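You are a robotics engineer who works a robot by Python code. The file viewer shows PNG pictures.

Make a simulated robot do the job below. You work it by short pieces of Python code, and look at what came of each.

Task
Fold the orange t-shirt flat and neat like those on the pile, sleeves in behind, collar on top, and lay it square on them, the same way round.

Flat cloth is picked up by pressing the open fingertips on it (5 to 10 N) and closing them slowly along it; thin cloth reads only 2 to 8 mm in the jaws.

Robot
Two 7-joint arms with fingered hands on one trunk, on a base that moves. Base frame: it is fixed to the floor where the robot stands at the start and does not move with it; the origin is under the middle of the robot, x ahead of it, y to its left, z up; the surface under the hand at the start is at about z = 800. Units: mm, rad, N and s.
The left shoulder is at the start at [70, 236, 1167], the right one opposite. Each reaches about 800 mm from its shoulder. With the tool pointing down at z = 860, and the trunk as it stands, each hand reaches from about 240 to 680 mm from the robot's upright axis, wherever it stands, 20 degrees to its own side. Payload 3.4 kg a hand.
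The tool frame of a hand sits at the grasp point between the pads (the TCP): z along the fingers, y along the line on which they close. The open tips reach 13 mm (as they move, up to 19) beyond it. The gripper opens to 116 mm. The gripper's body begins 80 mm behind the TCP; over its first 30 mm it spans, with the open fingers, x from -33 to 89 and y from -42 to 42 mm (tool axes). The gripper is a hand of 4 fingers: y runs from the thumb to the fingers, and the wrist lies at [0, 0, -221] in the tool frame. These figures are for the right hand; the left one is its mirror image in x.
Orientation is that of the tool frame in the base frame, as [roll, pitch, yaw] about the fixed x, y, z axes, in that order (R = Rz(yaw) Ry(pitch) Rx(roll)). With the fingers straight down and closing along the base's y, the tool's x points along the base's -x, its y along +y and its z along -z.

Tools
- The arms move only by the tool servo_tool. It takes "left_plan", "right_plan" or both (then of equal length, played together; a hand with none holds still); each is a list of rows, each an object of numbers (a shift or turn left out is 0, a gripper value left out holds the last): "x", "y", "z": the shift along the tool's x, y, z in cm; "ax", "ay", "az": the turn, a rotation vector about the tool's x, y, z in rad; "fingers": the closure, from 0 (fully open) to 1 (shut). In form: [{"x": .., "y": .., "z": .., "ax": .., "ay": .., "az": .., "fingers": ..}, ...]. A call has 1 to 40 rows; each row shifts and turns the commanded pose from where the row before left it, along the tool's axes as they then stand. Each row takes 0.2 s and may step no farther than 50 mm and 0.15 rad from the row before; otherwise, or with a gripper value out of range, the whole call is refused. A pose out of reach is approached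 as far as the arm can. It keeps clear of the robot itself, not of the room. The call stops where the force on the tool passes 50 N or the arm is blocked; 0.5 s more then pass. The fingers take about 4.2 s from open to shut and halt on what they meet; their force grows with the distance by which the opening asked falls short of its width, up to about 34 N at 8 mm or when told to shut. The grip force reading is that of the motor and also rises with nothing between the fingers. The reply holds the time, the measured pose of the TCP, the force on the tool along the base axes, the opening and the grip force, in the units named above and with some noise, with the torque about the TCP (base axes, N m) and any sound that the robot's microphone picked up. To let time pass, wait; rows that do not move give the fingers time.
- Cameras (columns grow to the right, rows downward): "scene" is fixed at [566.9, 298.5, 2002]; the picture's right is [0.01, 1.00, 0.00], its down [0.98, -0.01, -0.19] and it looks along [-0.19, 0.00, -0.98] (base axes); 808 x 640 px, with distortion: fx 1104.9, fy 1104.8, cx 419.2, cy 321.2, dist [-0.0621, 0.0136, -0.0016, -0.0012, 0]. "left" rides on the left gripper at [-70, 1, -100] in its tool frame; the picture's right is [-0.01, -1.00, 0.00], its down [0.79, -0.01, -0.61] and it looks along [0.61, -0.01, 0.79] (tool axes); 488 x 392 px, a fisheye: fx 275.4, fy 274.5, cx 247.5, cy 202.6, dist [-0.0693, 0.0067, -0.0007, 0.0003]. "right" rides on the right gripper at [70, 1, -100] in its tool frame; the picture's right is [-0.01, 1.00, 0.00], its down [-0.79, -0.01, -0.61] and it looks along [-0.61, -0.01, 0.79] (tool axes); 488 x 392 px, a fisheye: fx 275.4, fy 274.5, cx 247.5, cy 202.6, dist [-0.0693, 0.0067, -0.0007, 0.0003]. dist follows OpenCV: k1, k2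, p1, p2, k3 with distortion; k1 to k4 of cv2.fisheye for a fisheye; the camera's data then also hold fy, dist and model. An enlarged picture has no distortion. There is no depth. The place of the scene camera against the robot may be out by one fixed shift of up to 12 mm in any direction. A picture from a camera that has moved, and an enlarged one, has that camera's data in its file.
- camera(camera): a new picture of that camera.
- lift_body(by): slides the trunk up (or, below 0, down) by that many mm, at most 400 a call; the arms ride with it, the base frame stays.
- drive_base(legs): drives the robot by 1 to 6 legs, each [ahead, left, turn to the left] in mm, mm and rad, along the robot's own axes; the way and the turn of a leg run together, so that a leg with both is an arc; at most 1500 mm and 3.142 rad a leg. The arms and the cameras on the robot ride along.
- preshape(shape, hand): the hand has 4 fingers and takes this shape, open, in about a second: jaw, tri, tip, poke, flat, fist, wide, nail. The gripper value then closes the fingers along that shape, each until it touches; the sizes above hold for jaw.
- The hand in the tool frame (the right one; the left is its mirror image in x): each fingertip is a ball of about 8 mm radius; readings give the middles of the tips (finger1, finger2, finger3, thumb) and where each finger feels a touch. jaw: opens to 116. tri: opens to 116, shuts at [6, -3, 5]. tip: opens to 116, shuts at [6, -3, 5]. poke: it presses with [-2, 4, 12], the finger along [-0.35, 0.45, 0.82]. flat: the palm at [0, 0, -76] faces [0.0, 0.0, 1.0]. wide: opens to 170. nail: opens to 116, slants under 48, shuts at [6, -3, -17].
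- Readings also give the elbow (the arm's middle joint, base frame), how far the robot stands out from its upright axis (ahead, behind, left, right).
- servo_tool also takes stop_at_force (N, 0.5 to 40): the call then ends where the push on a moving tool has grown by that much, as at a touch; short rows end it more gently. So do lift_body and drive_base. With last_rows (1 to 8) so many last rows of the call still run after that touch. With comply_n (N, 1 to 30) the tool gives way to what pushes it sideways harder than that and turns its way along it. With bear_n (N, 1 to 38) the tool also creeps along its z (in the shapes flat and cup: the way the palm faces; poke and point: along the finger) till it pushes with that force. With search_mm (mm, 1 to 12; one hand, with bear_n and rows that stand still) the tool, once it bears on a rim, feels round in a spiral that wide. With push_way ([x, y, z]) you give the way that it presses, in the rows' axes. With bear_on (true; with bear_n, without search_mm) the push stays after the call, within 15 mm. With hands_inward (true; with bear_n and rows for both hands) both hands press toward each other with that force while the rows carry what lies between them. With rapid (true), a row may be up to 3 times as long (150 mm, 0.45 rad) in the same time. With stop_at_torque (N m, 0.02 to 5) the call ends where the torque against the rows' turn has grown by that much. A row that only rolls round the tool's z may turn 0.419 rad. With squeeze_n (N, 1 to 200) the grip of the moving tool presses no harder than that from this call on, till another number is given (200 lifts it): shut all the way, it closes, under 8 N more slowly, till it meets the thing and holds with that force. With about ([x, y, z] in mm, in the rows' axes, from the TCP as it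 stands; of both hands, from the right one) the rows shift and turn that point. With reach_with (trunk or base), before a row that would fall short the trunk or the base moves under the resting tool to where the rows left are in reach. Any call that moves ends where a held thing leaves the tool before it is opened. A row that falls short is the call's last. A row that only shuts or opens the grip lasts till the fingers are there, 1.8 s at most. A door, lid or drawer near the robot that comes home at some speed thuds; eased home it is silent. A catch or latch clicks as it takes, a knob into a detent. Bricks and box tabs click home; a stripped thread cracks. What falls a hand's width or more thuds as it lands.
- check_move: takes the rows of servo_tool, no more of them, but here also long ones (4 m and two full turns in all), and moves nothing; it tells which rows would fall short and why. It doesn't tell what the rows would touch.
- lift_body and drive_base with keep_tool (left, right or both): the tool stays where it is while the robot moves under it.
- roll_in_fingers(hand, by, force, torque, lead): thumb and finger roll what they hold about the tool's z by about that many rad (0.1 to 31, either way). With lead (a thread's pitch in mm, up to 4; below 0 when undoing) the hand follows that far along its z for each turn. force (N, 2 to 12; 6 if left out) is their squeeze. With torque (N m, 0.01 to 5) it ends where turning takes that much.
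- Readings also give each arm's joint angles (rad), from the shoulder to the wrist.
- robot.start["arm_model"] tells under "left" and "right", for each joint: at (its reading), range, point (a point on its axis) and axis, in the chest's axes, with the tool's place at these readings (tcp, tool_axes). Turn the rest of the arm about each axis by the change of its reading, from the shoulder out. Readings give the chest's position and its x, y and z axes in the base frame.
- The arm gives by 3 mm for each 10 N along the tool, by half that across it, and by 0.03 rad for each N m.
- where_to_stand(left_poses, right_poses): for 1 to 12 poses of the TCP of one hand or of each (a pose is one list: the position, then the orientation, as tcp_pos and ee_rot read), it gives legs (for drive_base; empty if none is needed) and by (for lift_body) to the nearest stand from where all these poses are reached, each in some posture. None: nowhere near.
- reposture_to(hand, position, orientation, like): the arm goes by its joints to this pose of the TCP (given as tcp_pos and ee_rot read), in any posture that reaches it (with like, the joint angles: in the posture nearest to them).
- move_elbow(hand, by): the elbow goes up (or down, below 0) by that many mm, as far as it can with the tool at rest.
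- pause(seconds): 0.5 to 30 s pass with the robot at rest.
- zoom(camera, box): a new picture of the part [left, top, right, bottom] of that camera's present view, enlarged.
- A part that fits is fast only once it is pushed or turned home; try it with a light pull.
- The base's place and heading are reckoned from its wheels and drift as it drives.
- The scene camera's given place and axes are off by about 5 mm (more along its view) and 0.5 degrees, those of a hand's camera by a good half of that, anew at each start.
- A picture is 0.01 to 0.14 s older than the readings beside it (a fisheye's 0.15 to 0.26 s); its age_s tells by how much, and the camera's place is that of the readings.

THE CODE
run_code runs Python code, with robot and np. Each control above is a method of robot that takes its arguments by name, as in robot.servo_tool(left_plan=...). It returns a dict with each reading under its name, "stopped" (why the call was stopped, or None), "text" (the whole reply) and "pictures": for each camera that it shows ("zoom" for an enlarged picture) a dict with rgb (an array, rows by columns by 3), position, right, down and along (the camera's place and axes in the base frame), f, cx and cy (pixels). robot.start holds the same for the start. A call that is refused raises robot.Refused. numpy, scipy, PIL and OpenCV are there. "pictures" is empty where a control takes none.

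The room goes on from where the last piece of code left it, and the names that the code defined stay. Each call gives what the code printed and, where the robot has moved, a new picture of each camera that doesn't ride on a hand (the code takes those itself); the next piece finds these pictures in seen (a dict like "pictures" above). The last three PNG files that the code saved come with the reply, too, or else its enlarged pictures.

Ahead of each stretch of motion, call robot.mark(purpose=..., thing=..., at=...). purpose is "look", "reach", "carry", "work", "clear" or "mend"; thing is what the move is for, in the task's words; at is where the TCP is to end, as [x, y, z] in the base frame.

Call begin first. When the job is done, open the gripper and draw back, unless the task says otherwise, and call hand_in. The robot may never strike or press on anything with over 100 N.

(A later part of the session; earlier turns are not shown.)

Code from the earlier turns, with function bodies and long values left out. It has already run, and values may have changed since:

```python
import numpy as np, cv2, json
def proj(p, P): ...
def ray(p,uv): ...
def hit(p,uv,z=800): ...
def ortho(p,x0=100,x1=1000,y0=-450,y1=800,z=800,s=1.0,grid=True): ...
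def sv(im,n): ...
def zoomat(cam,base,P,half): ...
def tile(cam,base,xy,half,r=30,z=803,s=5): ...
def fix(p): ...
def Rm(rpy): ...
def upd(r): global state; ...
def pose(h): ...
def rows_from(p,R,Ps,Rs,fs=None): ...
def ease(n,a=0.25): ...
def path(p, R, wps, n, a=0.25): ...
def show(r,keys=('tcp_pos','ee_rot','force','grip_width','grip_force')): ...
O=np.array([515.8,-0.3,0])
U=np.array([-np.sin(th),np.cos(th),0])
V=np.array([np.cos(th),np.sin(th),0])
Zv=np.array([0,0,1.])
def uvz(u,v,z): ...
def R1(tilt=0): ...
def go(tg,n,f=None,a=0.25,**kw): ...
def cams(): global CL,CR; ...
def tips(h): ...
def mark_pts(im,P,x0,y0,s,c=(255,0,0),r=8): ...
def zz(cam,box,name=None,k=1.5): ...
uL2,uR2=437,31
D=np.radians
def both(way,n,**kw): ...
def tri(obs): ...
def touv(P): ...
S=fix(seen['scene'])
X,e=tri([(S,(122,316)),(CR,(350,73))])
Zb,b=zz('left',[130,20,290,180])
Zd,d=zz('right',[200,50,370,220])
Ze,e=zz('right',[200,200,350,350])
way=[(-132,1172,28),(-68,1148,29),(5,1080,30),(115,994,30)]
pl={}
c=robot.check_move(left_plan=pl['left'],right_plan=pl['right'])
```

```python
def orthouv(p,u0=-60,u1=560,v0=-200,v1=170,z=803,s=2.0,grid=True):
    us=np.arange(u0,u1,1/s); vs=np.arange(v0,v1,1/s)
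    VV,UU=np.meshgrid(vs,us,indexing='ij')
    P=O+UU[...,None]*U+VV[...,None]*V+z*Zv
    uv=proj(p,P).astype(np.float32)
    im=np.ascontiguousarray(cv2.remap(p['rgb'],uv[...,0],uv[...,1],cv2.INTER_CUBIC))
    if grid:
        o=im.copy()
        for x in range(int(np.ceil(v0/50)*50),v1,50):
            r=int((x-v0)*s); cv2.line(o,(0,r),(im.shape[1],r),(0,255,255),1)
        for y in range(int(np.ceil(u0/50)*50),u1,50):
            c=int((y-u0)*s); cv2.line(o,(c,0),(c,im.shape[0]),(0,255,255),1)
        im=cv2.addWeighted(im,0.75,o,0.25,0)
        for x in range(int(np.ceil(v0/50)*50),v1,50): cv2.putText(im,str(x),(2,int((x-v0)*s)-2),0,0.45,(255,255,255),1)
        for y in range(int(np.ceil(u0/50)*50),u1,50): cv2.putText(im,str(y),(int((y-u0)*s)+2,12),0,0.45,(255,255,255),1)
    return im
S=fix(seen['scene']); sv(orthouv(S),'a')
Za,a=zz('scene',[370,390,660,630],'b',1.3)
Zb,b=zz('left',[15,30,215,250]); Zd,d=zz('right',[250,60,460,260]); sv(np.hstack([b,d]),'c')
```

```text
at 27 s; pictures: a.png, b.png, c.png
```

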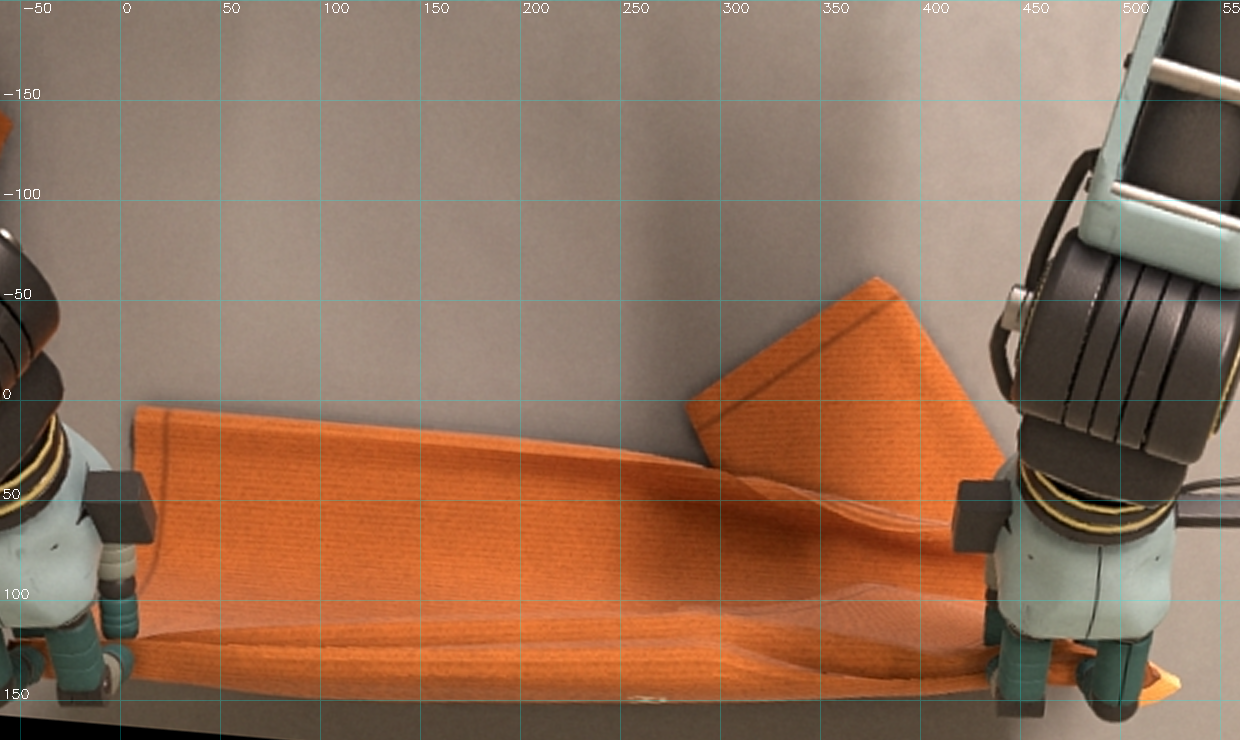

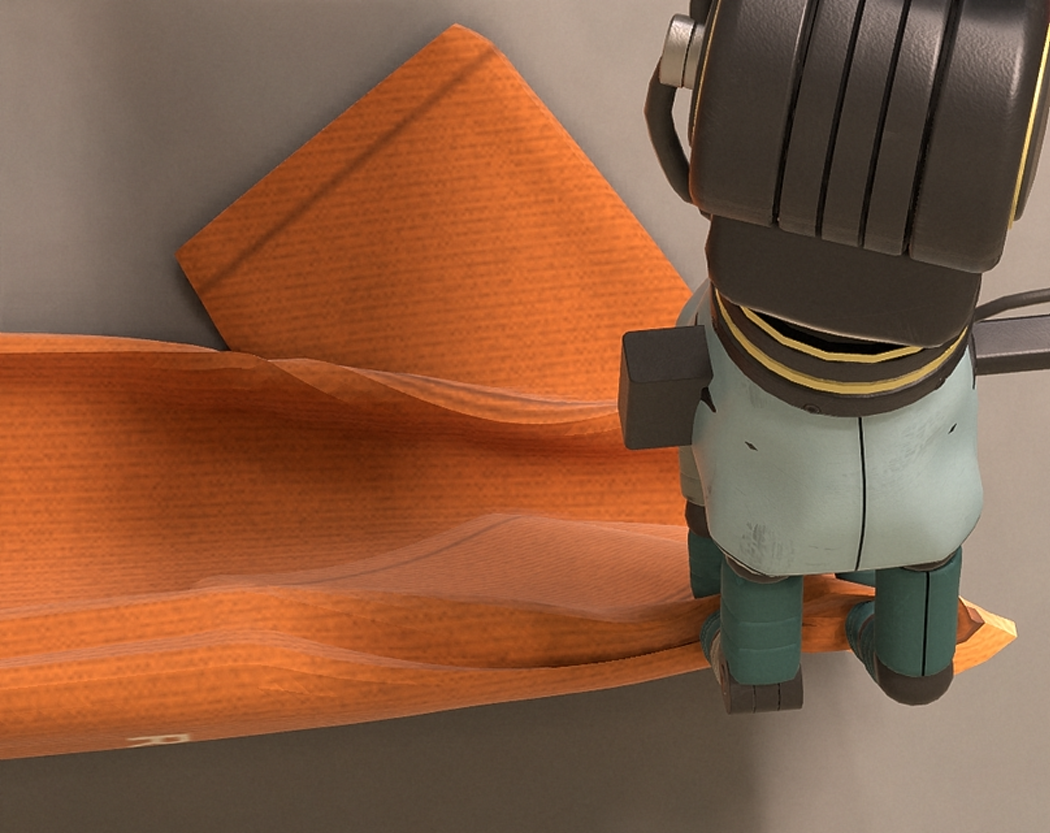

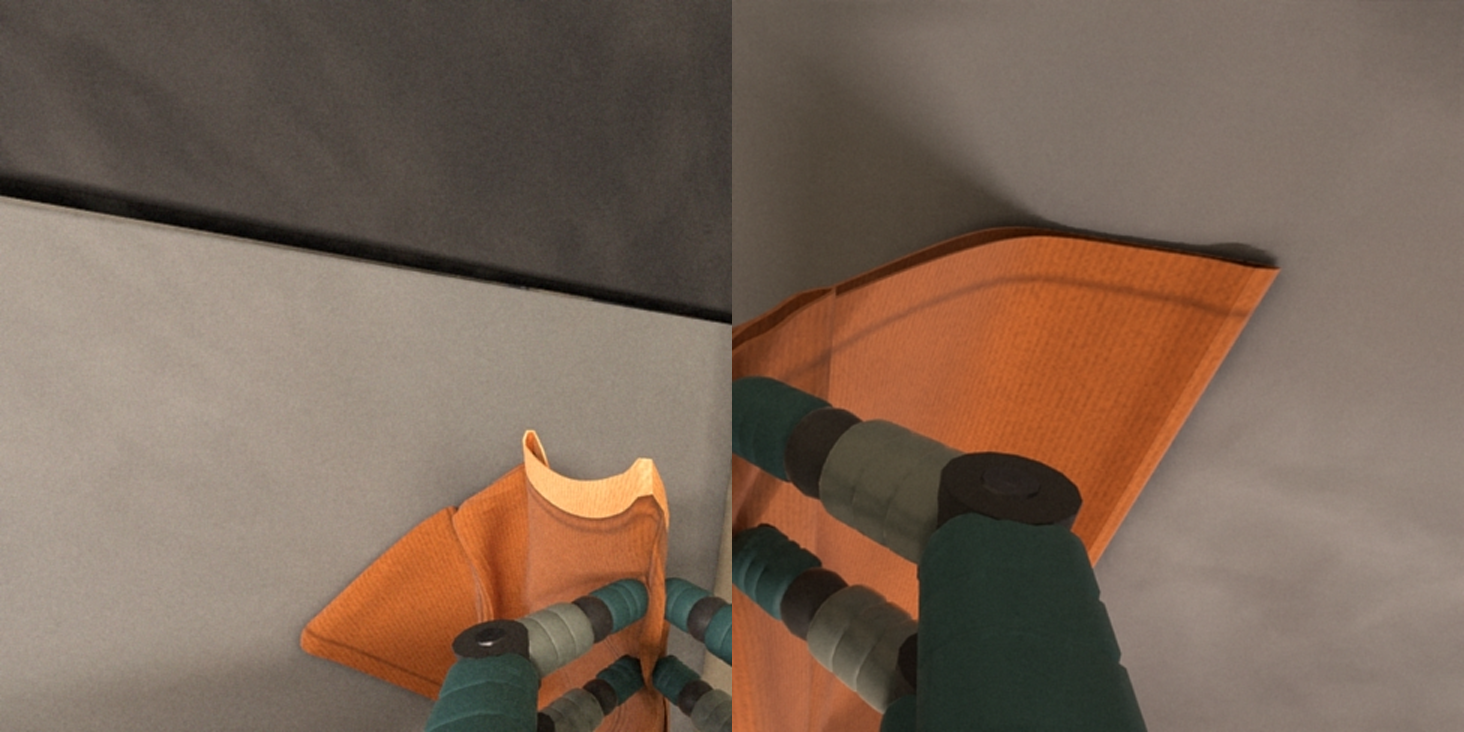

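```python
def virt(cam,base,center_uv,fov_deg,size=700,half=None):
    # perspective view centred on a pixel, built from an enlarged picture
    H,W=base['rgb'].shape[:2]
    half=half or int(base['f']*np.radians(fov_deg)/2*1.05)
    l=int(np.clip(center_uv[0]-half,0,W-2*half)); t=int(np.clip(center_uv[1]-half,0,H-2*half))
    Z=robot.zoom(camera=cam,box=[l,t,l+2*half,t+2*half])['pictures']['zoom']
    d=ray(base,center_uv)[0]; d/=np.linalg.norm(d)
    rt=base['right']-d*(base['right']@d); rt/=np.linalg.norm(rt); dn=np.cross(d,rt)
    g=np.linspace(-1,1,size)*np.tan(np.radians(fov_deg)/2); X,Y=np.meshgrid(g,g)
    P=Z['position']+100*(d+X[...,None]*rt+Y[...,None]*dn)
    uv=proj(Z,P).astype(np.float32)
    return cv2.remap(Z['rgb'],uv[...,0],uv[...,1],cv2.INTER_CUBIC)
a=virt('left',CL,(112,130),24); b=virt('right',CR,(345,290),24)
sv(np.hstack([a,b]),'a')
Za,a=zz('scene',[400,460,560,570],'b',1.3)
```

```text
at 27 s; pictures: a.png, b.png
```

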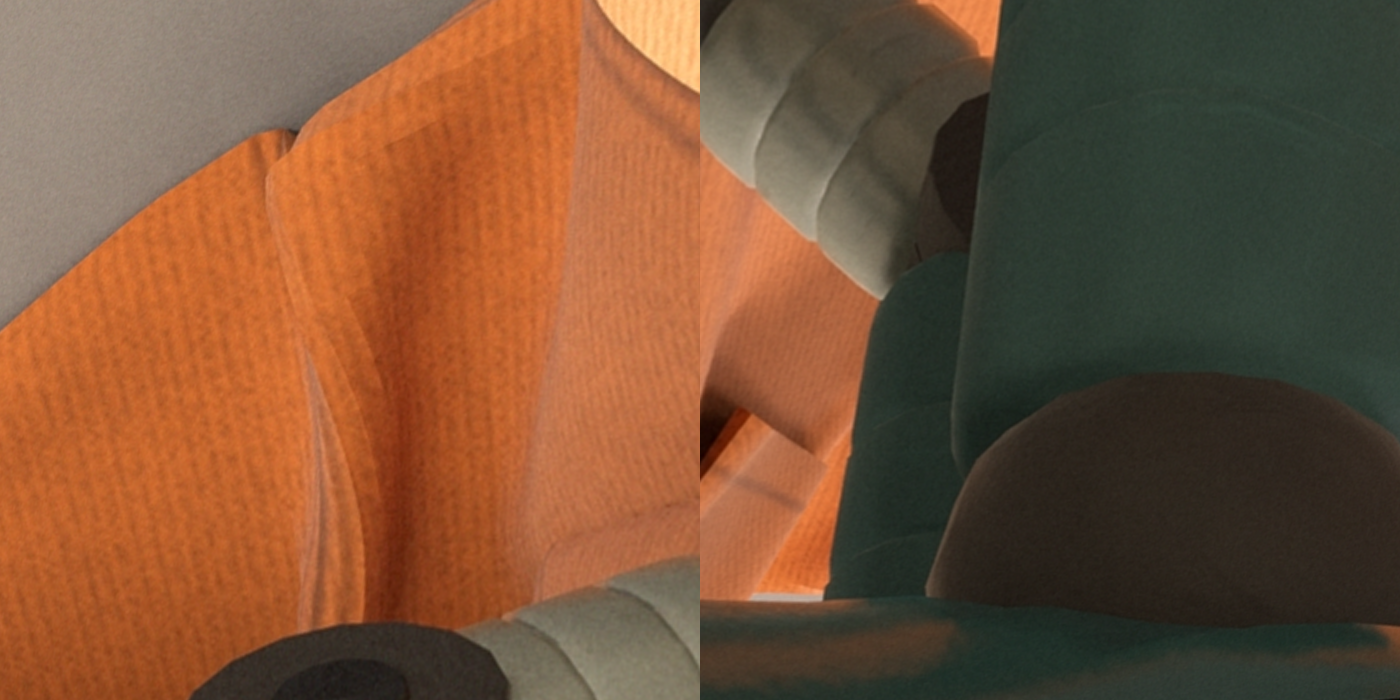

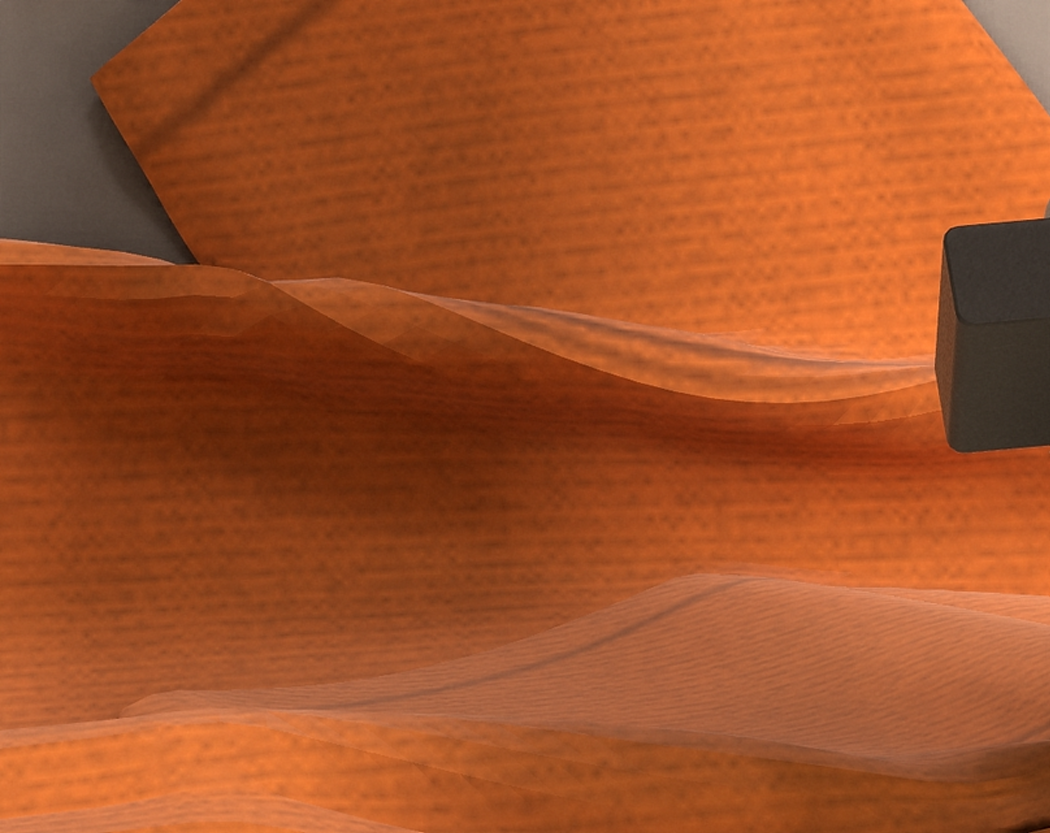

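```python
robot.mark(purpose='mend',thing='orange t-shirt sleeve',at=uvz(uR2,12,1128).tolist())
r=both([(12,1128,30)],11,a=0.35); show(r); cams()
S=fix(robot.camera(camera='scene')['pictures']['scene']); sv(orthouv(S),'a')
```

```text
t 30.0 stopped None
left {'tcp_pos': [489.5, 435.5, 1127.5], 'ee_rot': [-2.611, 0.005, -1.483], 'force': [0.9, -0.1, -0.8], 'grip_width': 10.9, 'grip_force': 34.3}
right {'tcp_pos': [524.9, 31.0, 1128.0], 'ee_rot': [-2.622, -0.004, -1.478], 'force': [0.2, -0.3, -1.0], 'grip_width': 11.2, 'grip_force': 33.5}
at 31 s; pictures: scene, hands.png, a.png
```

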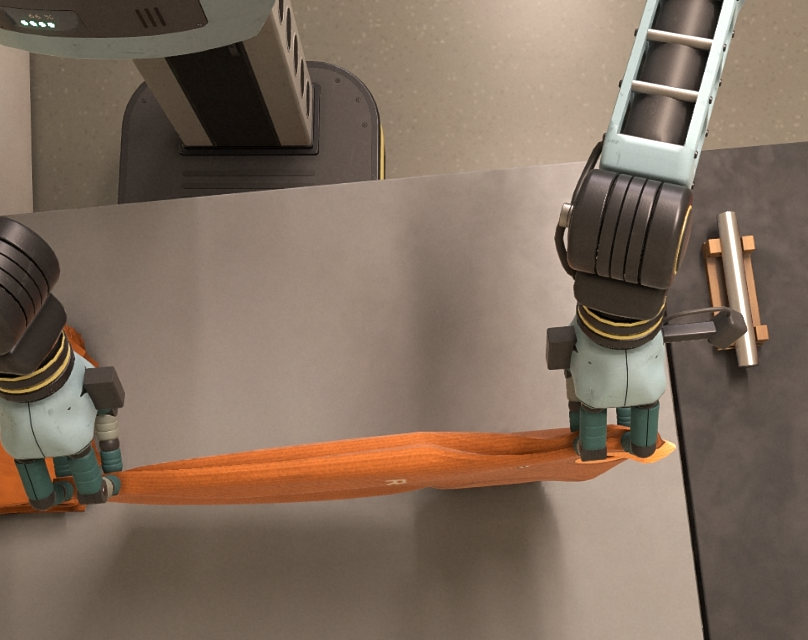

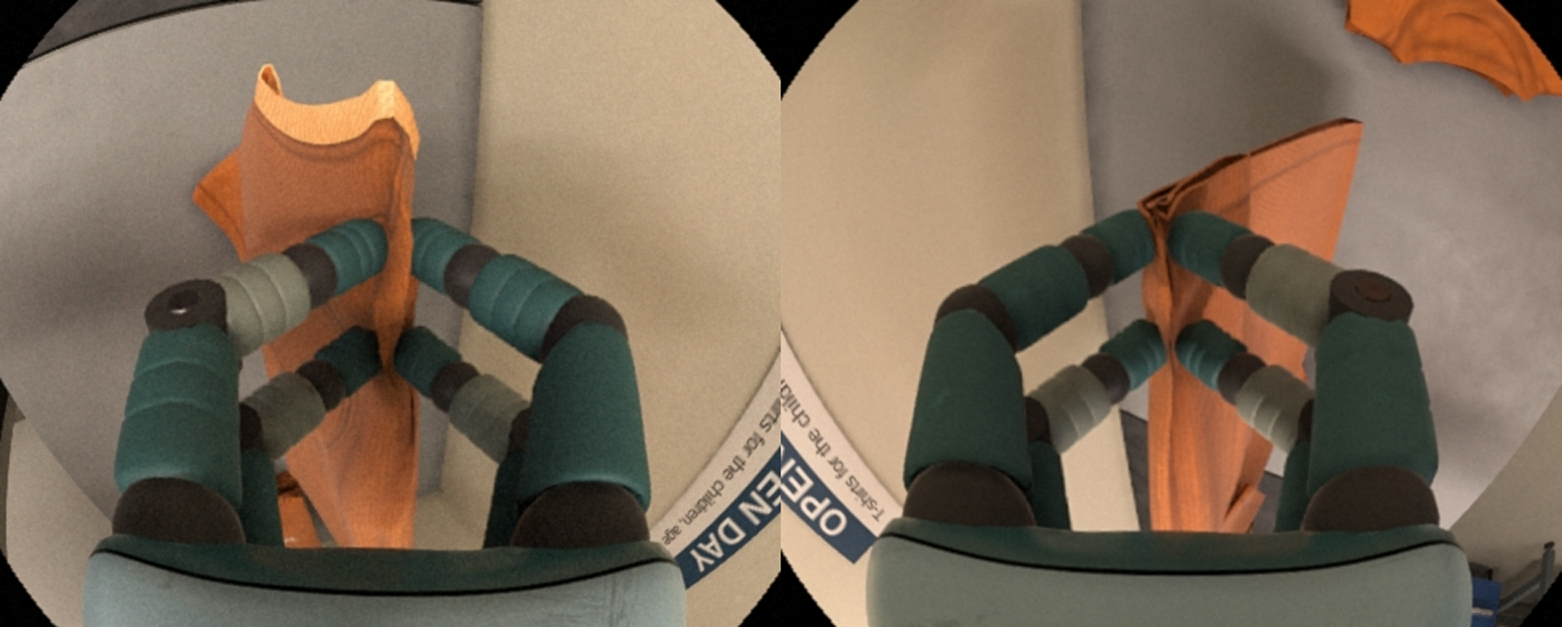

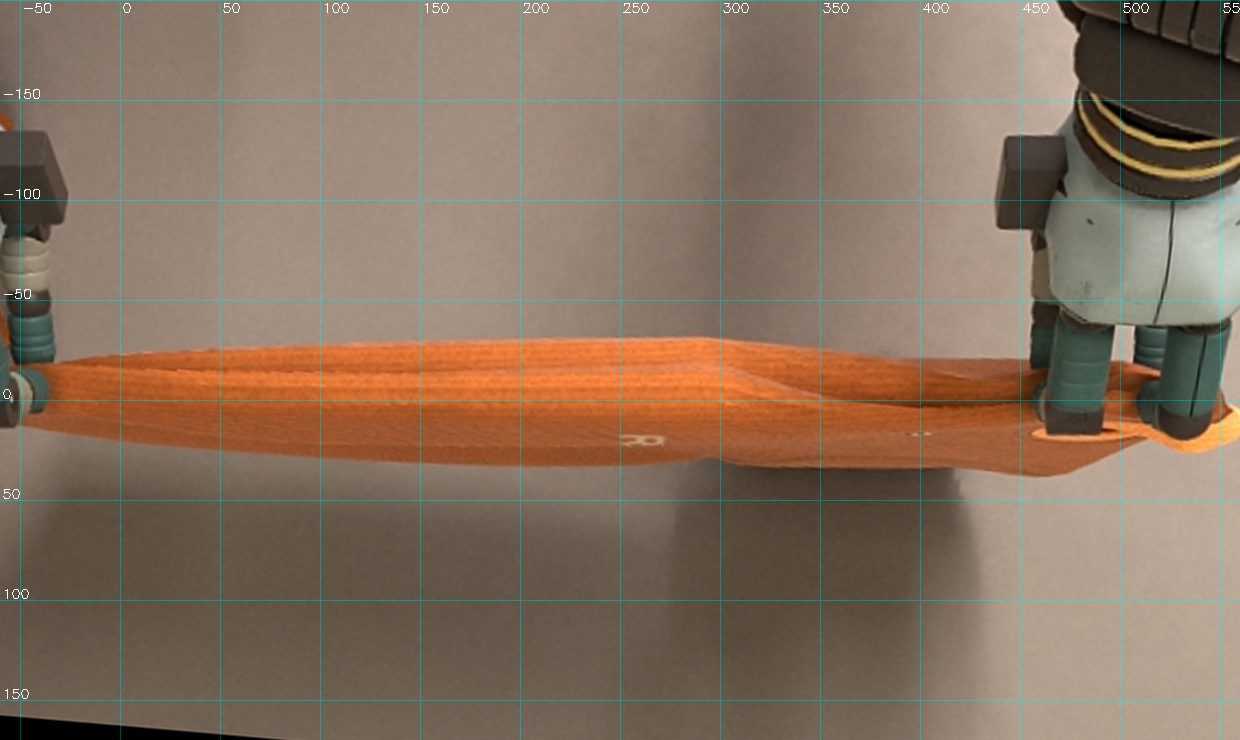

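```python
print(touv(hit(CL,[(120.6,120.6)],804)))
a=virt('left',CL,(140,125),24); b=virt('right',CR,(335,100),24)
sv(np.hstack([a,b]),'a')
print(touv(hit(CR,[(363,76)],859)))
for h in('left','right'): print(touv(pose(h)[0]))
```

```text
[[383.7 -20.3 804. ]]
[[  8.8  -2.  859. ]]
[ 436.4   11.8 1127.5]
[  30.4   11.8 1128. ]
at 31 s; pictures: a.png
```

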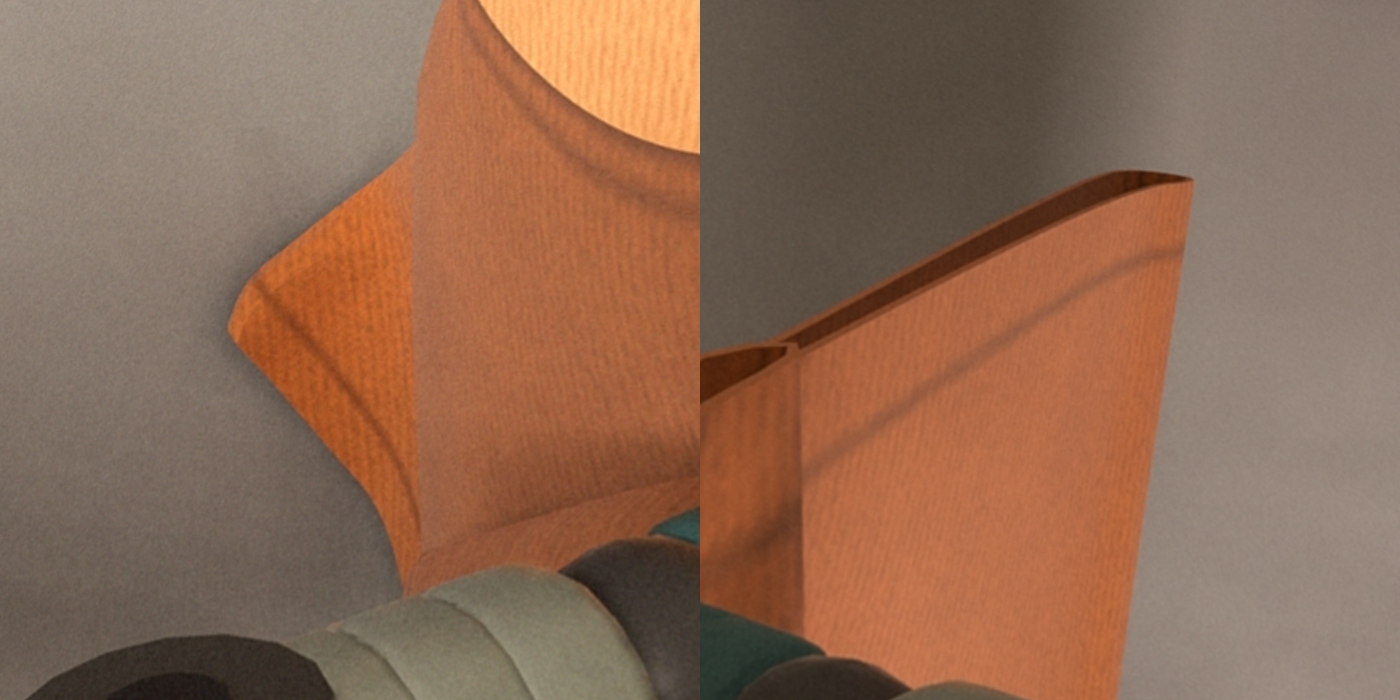

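```python
way=[(0,1170,29),(-60,1190,26),(-215,1190,18)]
pl={}
for h,u in(('left',uL2),('right',uR2)):
    p,R=pose(h); Ps,Rs=path(p,R,[(uvz(u,v,z),R1(D(t))) for v,z,t in way],16,0.35)
    pl[h]=rows_from(p,R,Ps,Rs)
c=robot.check_move(left_plan=pl['left'],right_plan=pl['right']); print(c['text'])
if c['text'].startswith('every row'):
    robot.mark(purpose='mend',thing='orange t-shirt sleeve',at=uvz(uR2,-215,1190).tolist())
    r=both(way,16,a=0.35); show(r); cams()
    Za,a=zz('scene',[340,110,690,350],'a',1.3)
```

```text
every row is in reach
left fingertips at the last pose, as now bent (base frame): [[257.0, 435.0, 1187.0], [259.0, 397.0, 1186.0], [274.0, 399.0, 1191.0], [272.0, 437.0, 1191.0]]
right fingertips at the last pose, as now bent (base frame): [[294.0, -7.0, 1186.0], [290.0, 31.0, 1185.0], [305.0, 32.0, 1189.0], [310.0, -6.0, 1189.0]]
t 35.0 stopped None
left {'tcp_pos': [263.1, 417.3, 1191.5], 'ee_rot': [-2.829, 0.002, -1.483], 'force': [0.6, -0.7, -0.4], 'grip_width': 11.1, 'grip_force': 34.5}
right {'tcp_pos': [298.4, 12.4, 1189.1], 'ee_rot': [-2.822, 0.002, -1.487], 'force': [0.6, 0.0, 0.2], 'grip_width': 11.2, 'grip_force': 33.6}
at 36 s; pictures: scene, hands.png, a.png
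```

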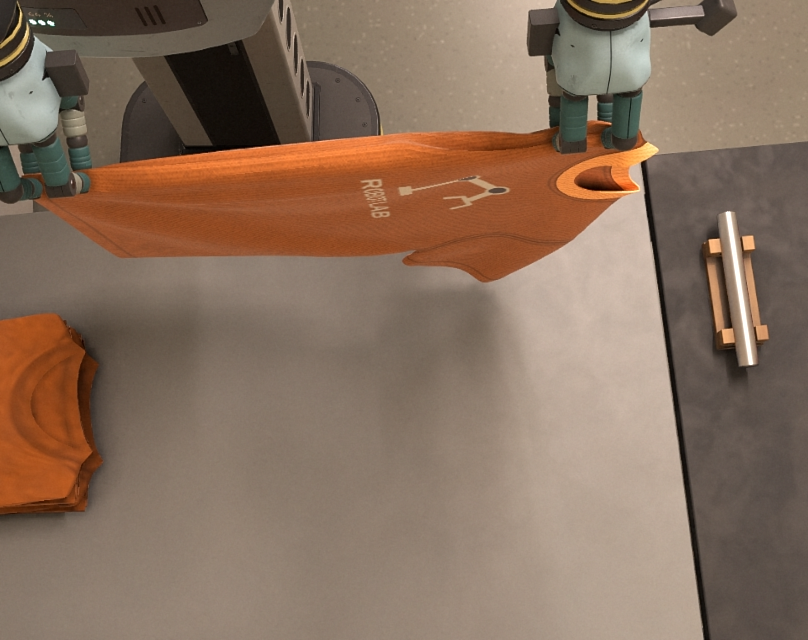

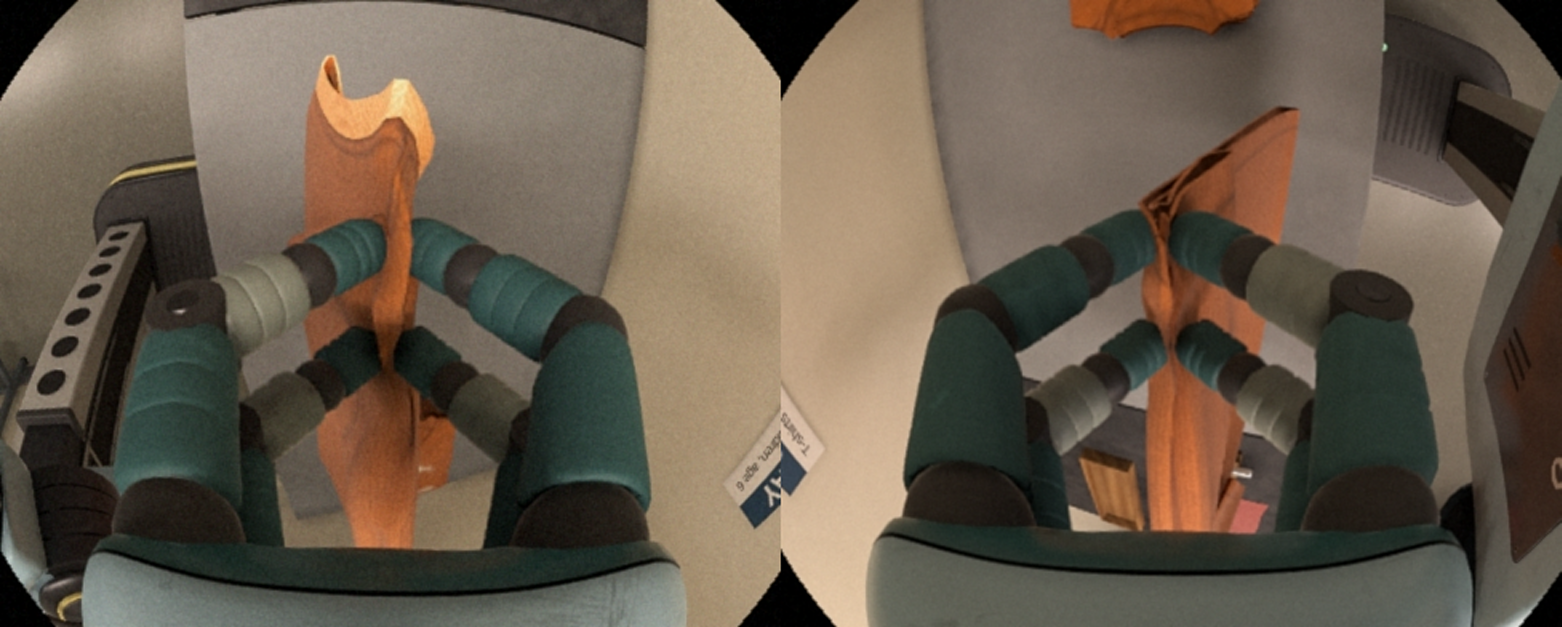

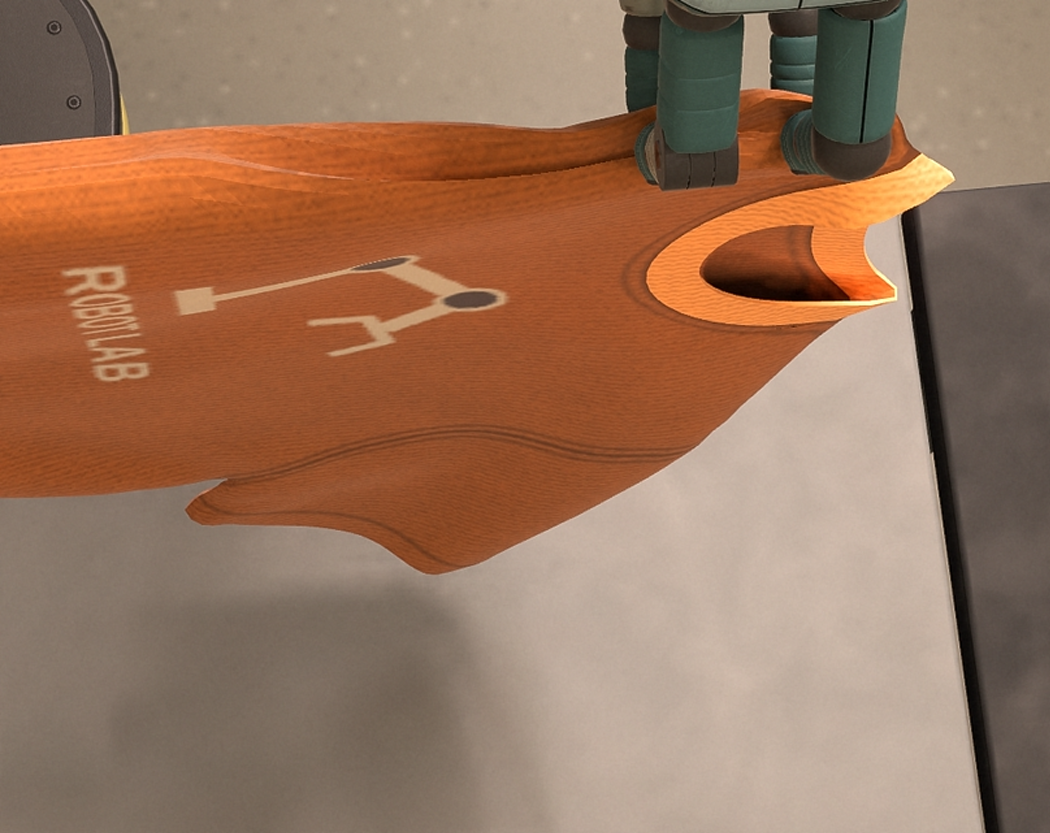

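```python
robot.mark(purpose='work',thing='orange t-shirt',at=uvz(uR2,115,994).tolist())
r=both([(-198,1170,19),(-110,1150,24),(-40,1118,28)],15,a=0.25); show(r); cams()
print(touv(pose('left')[0]))
Za,a=zz('scene',[340,300,690,520],'a',1.3)
```

```text
t 39.2 stopped None
left {'tcp_pos': [438.4, 431.2, 1117.3], 'ee_rot': [-2.66, -0.007, -1.489], 'force': [0.8, -0.4, -1.1], 'grip_width': 11.1, 'grip_force': 34.0}
right {'tcp_pos': [473.3, 27.3, 1118.1], 'ee_rot': [-2.656, -0.005, -1.483], 'force': [-0.3, -0.3, -0.4], 'grip_width': 11.2, 'grip_force': 33.7}
[ 436.6  -39.5 1117.3]
at 40 s; pictures: scene, hands.png, a.png
```

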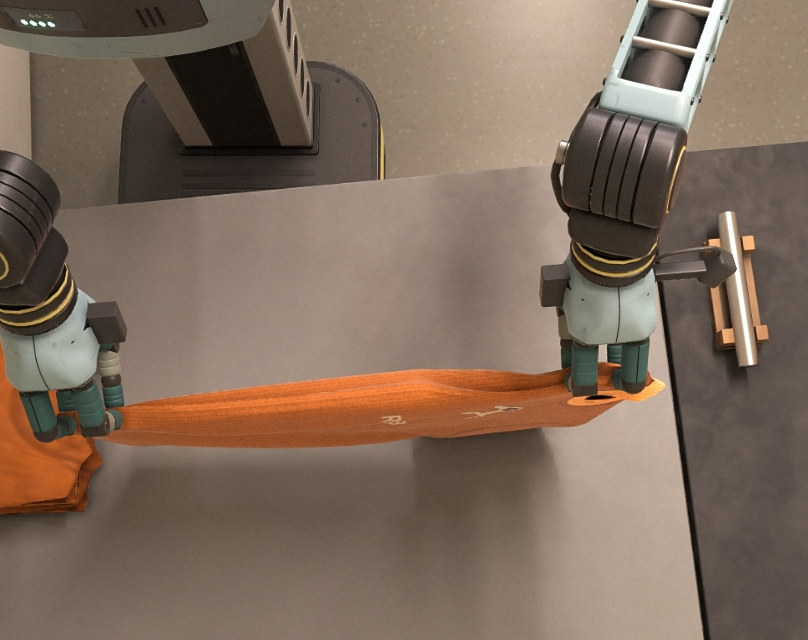

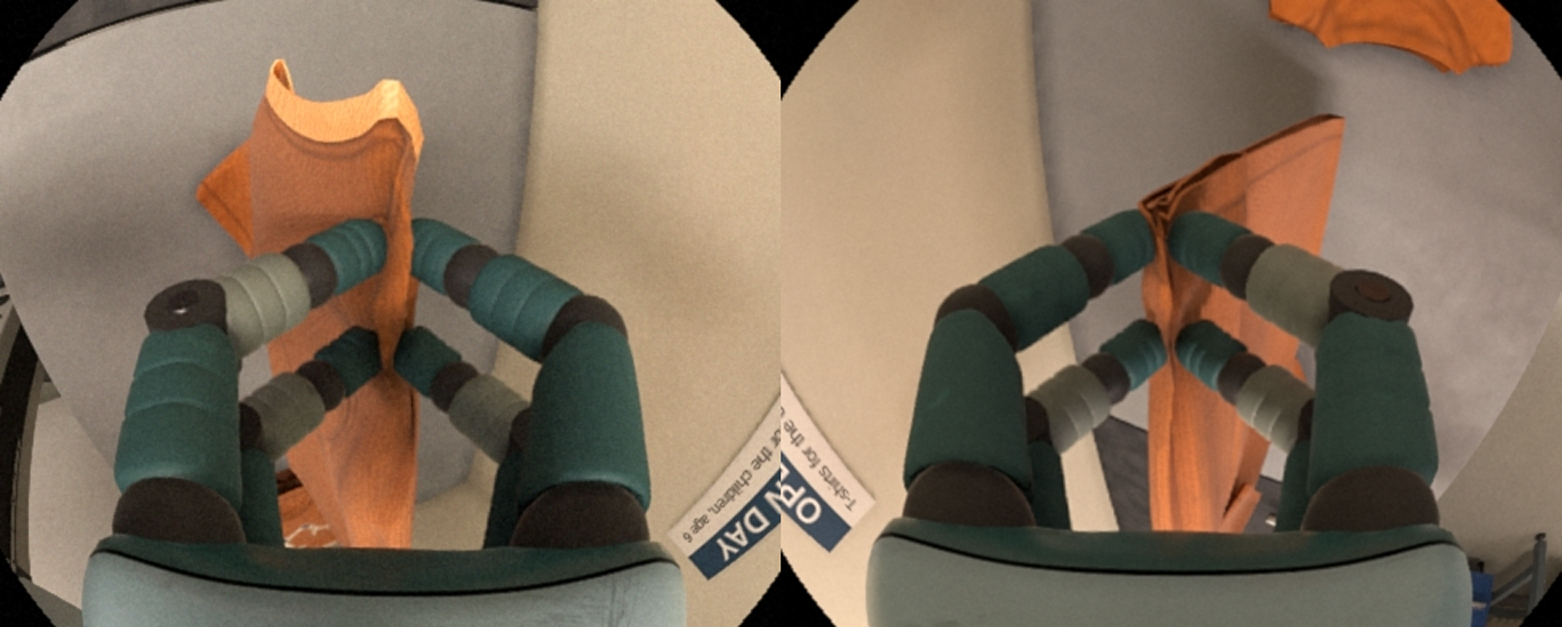

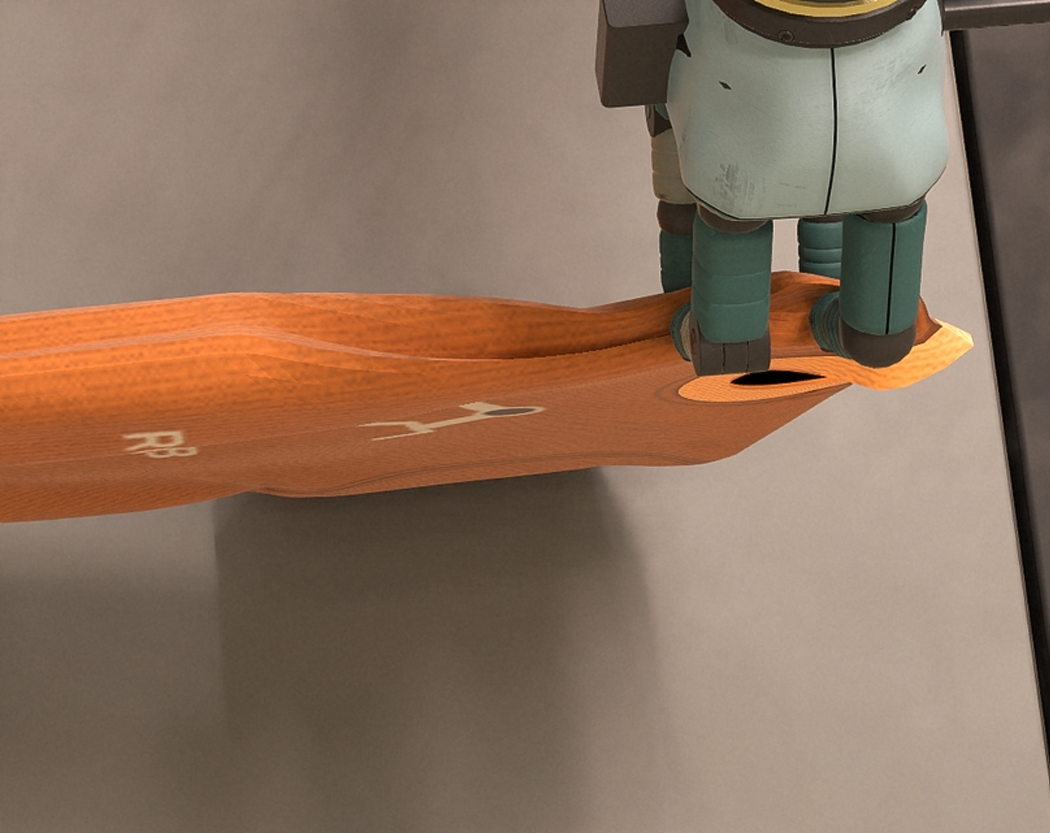

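```python
way=[(-6,1084,29),(85,1036,30),(130,996,30)]
pl={}
for h,u in(('left',uL2),('right',uR2)):
    p,R=pose(h); Ps,Rs=path(p,R,[(uvz(u,v,z),R1(D(t))) for v,z,t in way],13,0.25)
    pl[h]=rows_from(p,R,Ps,Rs)
c=robot.check_move(left_plan=pl['left'],right_plan=pl['right']); print(c['text'])
if c['text'].startswith('every row'):
    robot.mark(purpose='work',thing='orange t-shirt',at=uvz(uR2,130,996).tolist())
    r=both(way,13,a=0.25); show(r); cams()
    S=fix(robot.camera(camera='scene')['pictures']['scene']); sv(orthouv(S),'a')
    Za,a=zz('scene',[370,400,660,640],'b',1.3)
```

```text
every row is in reach
left fingertips at the last pose, as now bent (base frame): [[602.0, 466.0, 992.0], [605.0, 428.0, 990.0], [618.0, 429.0, 998.0], [616.0, 466.0, 1000.0]]
right fingertips at the last pose, as now bent (base frame): [[639.0, 23.0, 991.0], [635.0, 61.0, 990.0], [649.0, 62.0, 997.0], [654.0, 24.0, 998.0]]
t 43.0 stopped None
left {'tcp_pos': [608.0, 447.5, 995.9], 'ee_rot': [-2.616, 0.003, -1.483], 'force': [0.7, -0.8, -0.4], 'grip_width': 11.1, 'grip_force': 34.2}
right {'tcp_pos': [643.0, 42.7, 995.3], 'ee_rot': [-2.621, 0.002, -1.484], 'force': [0.1, 0.1, -0.2], 'grip_width': 11.1, 'grip_force': 34.1}
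at 43 s; pictures: scene, hands.png, a.png, b.png
```

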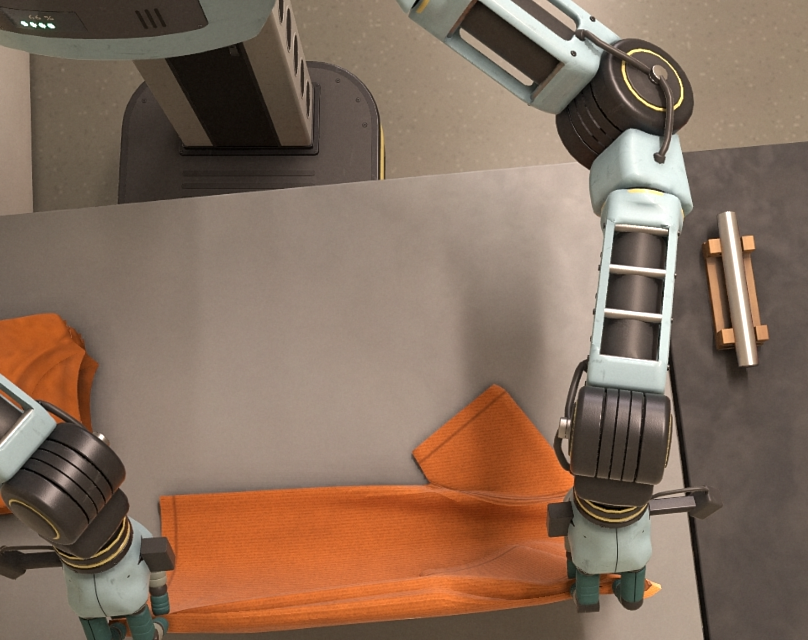

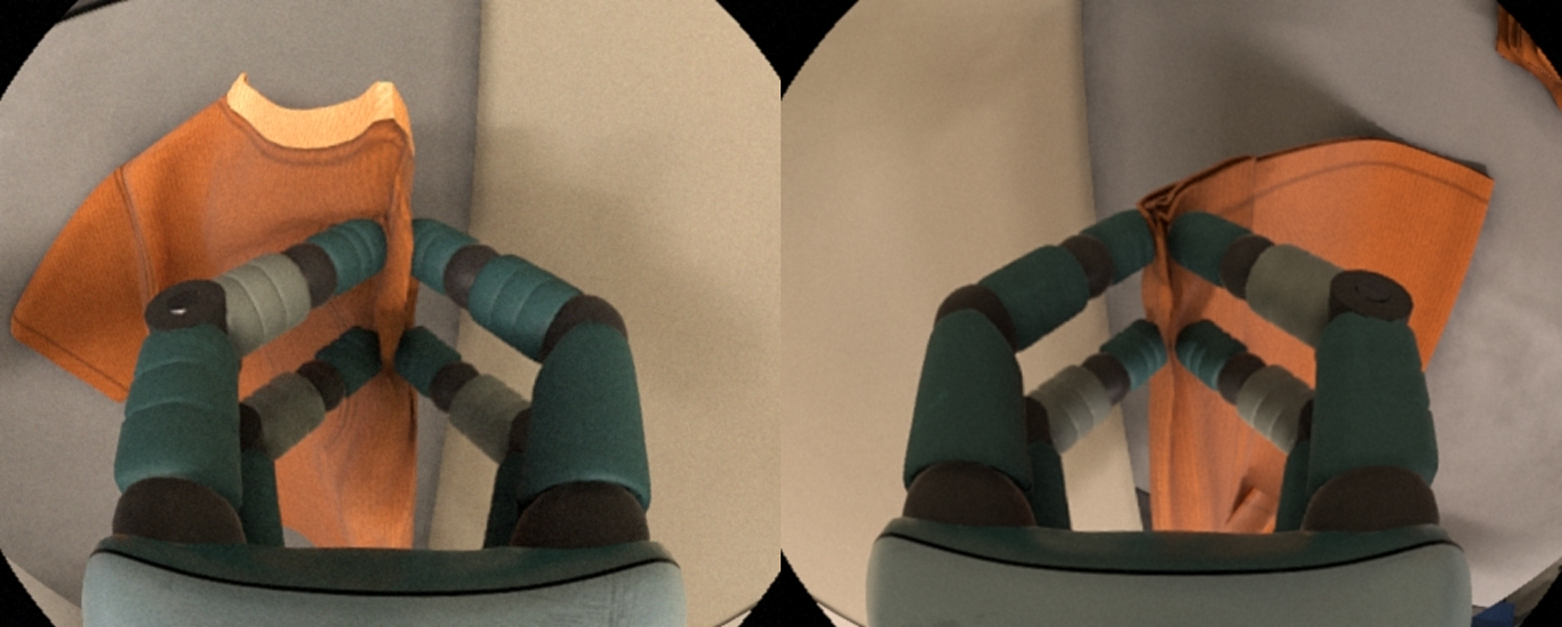

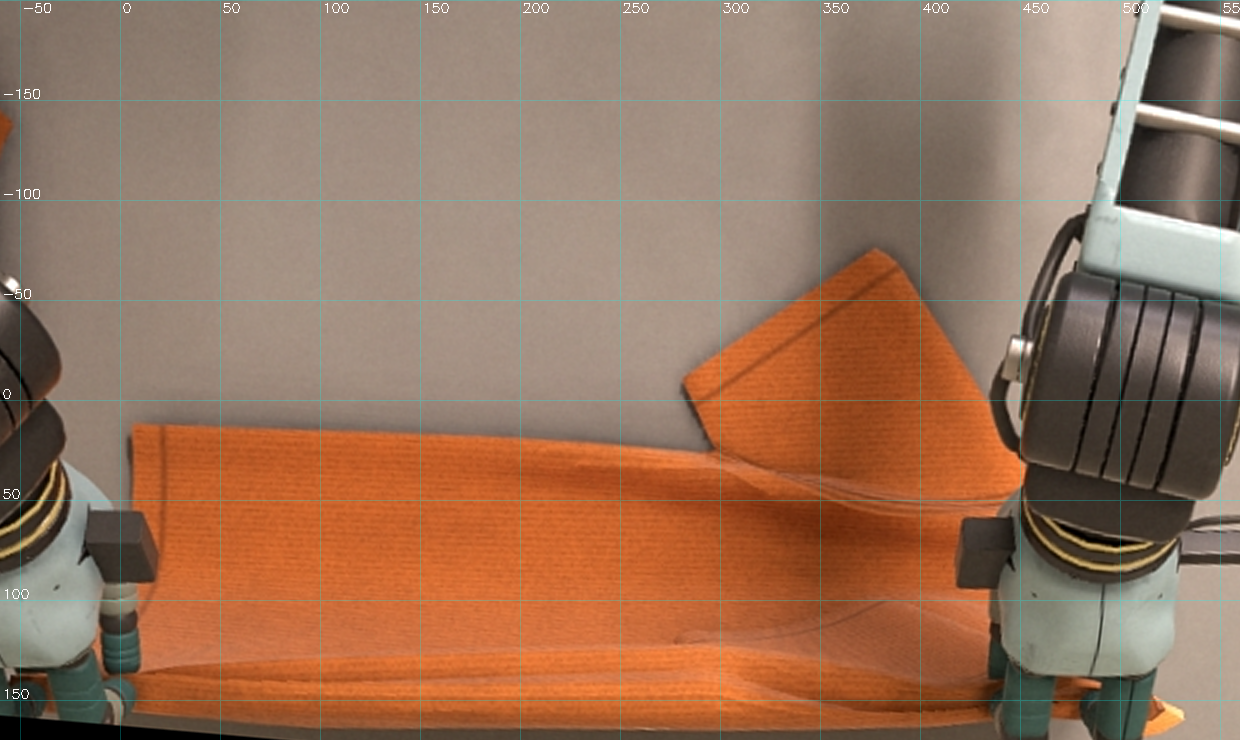

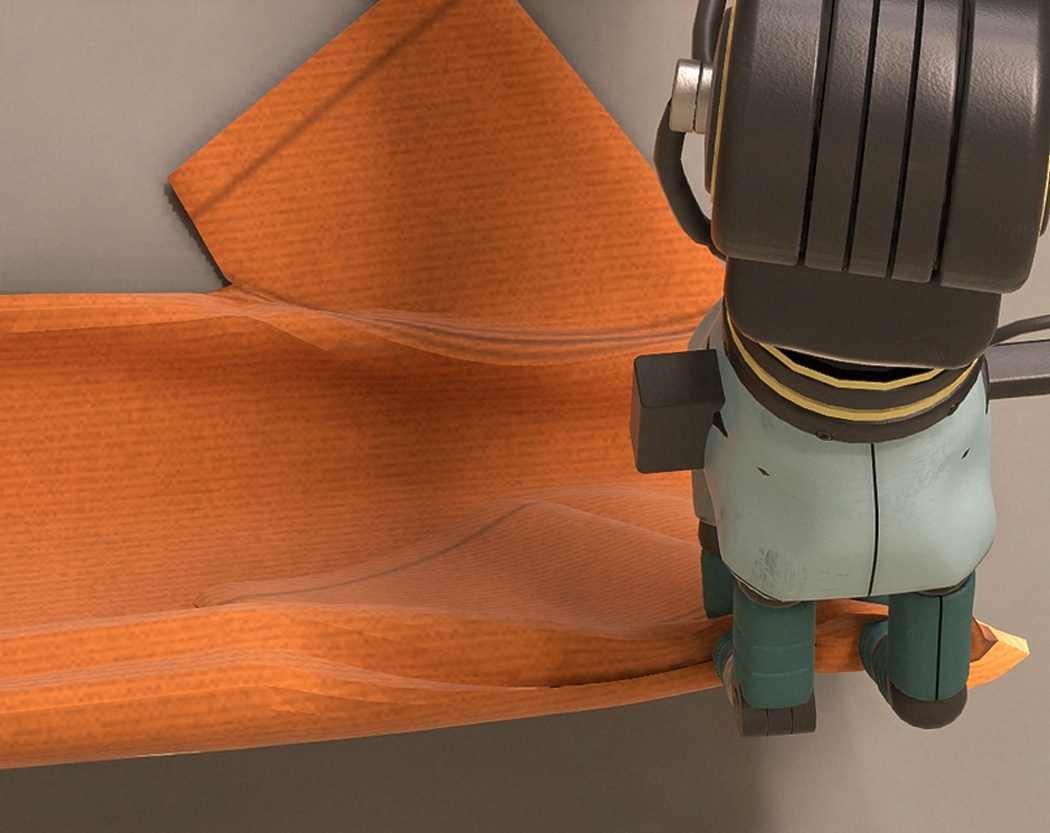

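```python
import time
def sim2d(pathpts,c_list,mu_list,L=270.,n=37,T=None,speed=110.):
    # chain in mm, unit mass per node, batch over (c,mu); node 0 is held
    g=9810.; ds=L/(n-1); B=len(c_list); c=np.array(c_list,float)[:,None]; mu=np.array(mu_list,float)[:,None]
    kb=g*c**3/ds**4; ks=2.0e6/ds*7.5; dt=4e-4
    pp=np.array(pathpts,float); d=np.r_[0,np.cumsum(np.linalg.norm(np.diff(pp,axis=0),axis=1))]
    X=np.zeros((B,n,2)); X[:,:,0]=pp[0,0]; X[:,:,1]=pp[0,1]-ds*np.arange(n); Vv=np.zeros_like(X)
    N=int((d[-1]/speed+0.6)/dt); snaps={}
    for it in range(N):
        s=min(it*dt*speed,d[-1]); h=np.array([np.interp(s,d,pp[:,0]),np.interp(s,d,pp[:,1])])
        e=X[:,1:]-X[:,:-1]; l=np.sqrt((e*e).sum(-1,keepdims=True)); f=ks*(l-ds)*e/l
        F=np.zeros_like(X); F[:,:-1]+=f; F[:,1:]-=f
        b=(e[:,1:]-e[:,:-1])*kb[...,None]; F[:,:-2]-=b; F[:,1:-1]+=2*b; F[:,2:]-=b
        F[...,1]-=g
        dv=(Vv[:,1:]-Vv[:,:-1])*150; F[:,:-1]+=dv; F[:,1:]-=dv
        Vv+=dt*(F-4*Vv)
        pen=np.maximum(0,-(X[...,1]/dt+Vv[...,1])); Vv[...,1]+=pen
        Vv[...,0]-=np.clip(Vv[...,0],-mu*pen,mu*pen)
        Vv[:,0]=(h-X[:,0])/dt; X+=dt*Vv
        k=np.searchsorted(d,s,side='right')-1
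        if k not in snaps: snaps[k]=X.copy()
    snaps['end']=X.copy(); return snaps
cs=[12,12,20,20,28,28]; mus=[0.3,0.55]*3
fw=[(-40,318),(-6,284),(85,236),(130,194)]
cands={'line':[(85,190),(40,150),(-30,80),(-88,18)],'low':[(95,182),(40,135),(-30,70),(-88,18)],'arc':[(70,188),(10,150),(-50,90),(-88,18)]}
res={}
t0=time.time()
for k,bw in cands.items():
    sn=sim2d(fw+bw,cs,mus); res[k]=sn
    print(k,'seam at reversal',sn[3][:,-1,0].round(0),'| end seam',sn['end'][:,-1,0].round(0),'apex',sn['end'][:,:,0].max(1).round(0),'loop h',sn['end'][:,10:,1].max(1).round(0),time.time()-t0)
im=np.full((3*230,6*250,3),255,np.uint8)
for i,k in enumerate(cands):
    for j in range(6):
        for kk,X in res[k].items():
            if kk in(0,1,2): continue
            P=np.c_[X[j,:,0]+100+250*j,220-X[j,:,1]+230*i].astype(np.int32); cv2.polylines(im,[P],False,(200,0,0) if kk=='end' else (0,0,0),1,cv2.LINE_AA)
sv(im,'a')
```

```text
line seam at reversal [13.  6. 10.  6.  7.  6.] | end seam [ -3. -16.  12.   6.   9.   6.] apex [87. 82. 89. 86. 84. 83.] loop h [ 0.  0. 15. 16. 23. 23.] 0.7600574493408203
low seam at reversal [13.  6. 10.  6.  7.  6.] | end seam [-18. -31.  11.   6.   7.   6.] apex [80. 74. 88. 86. 84. 83.] loop h [ 0.  0. 16. 16. 23. 23.] 1.505462408065796
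arc seam at reversal [13.  6. 10.  6.  7.  6.] | end seam [ 9.  6. 12.  6.  9.  6.] apex [91. 89. 78. 77. 75. 74.] loop h [ 0.  0. 15. 16. 23. 23.] 2.244602680206299
at 43 s; pictures: a.png
```

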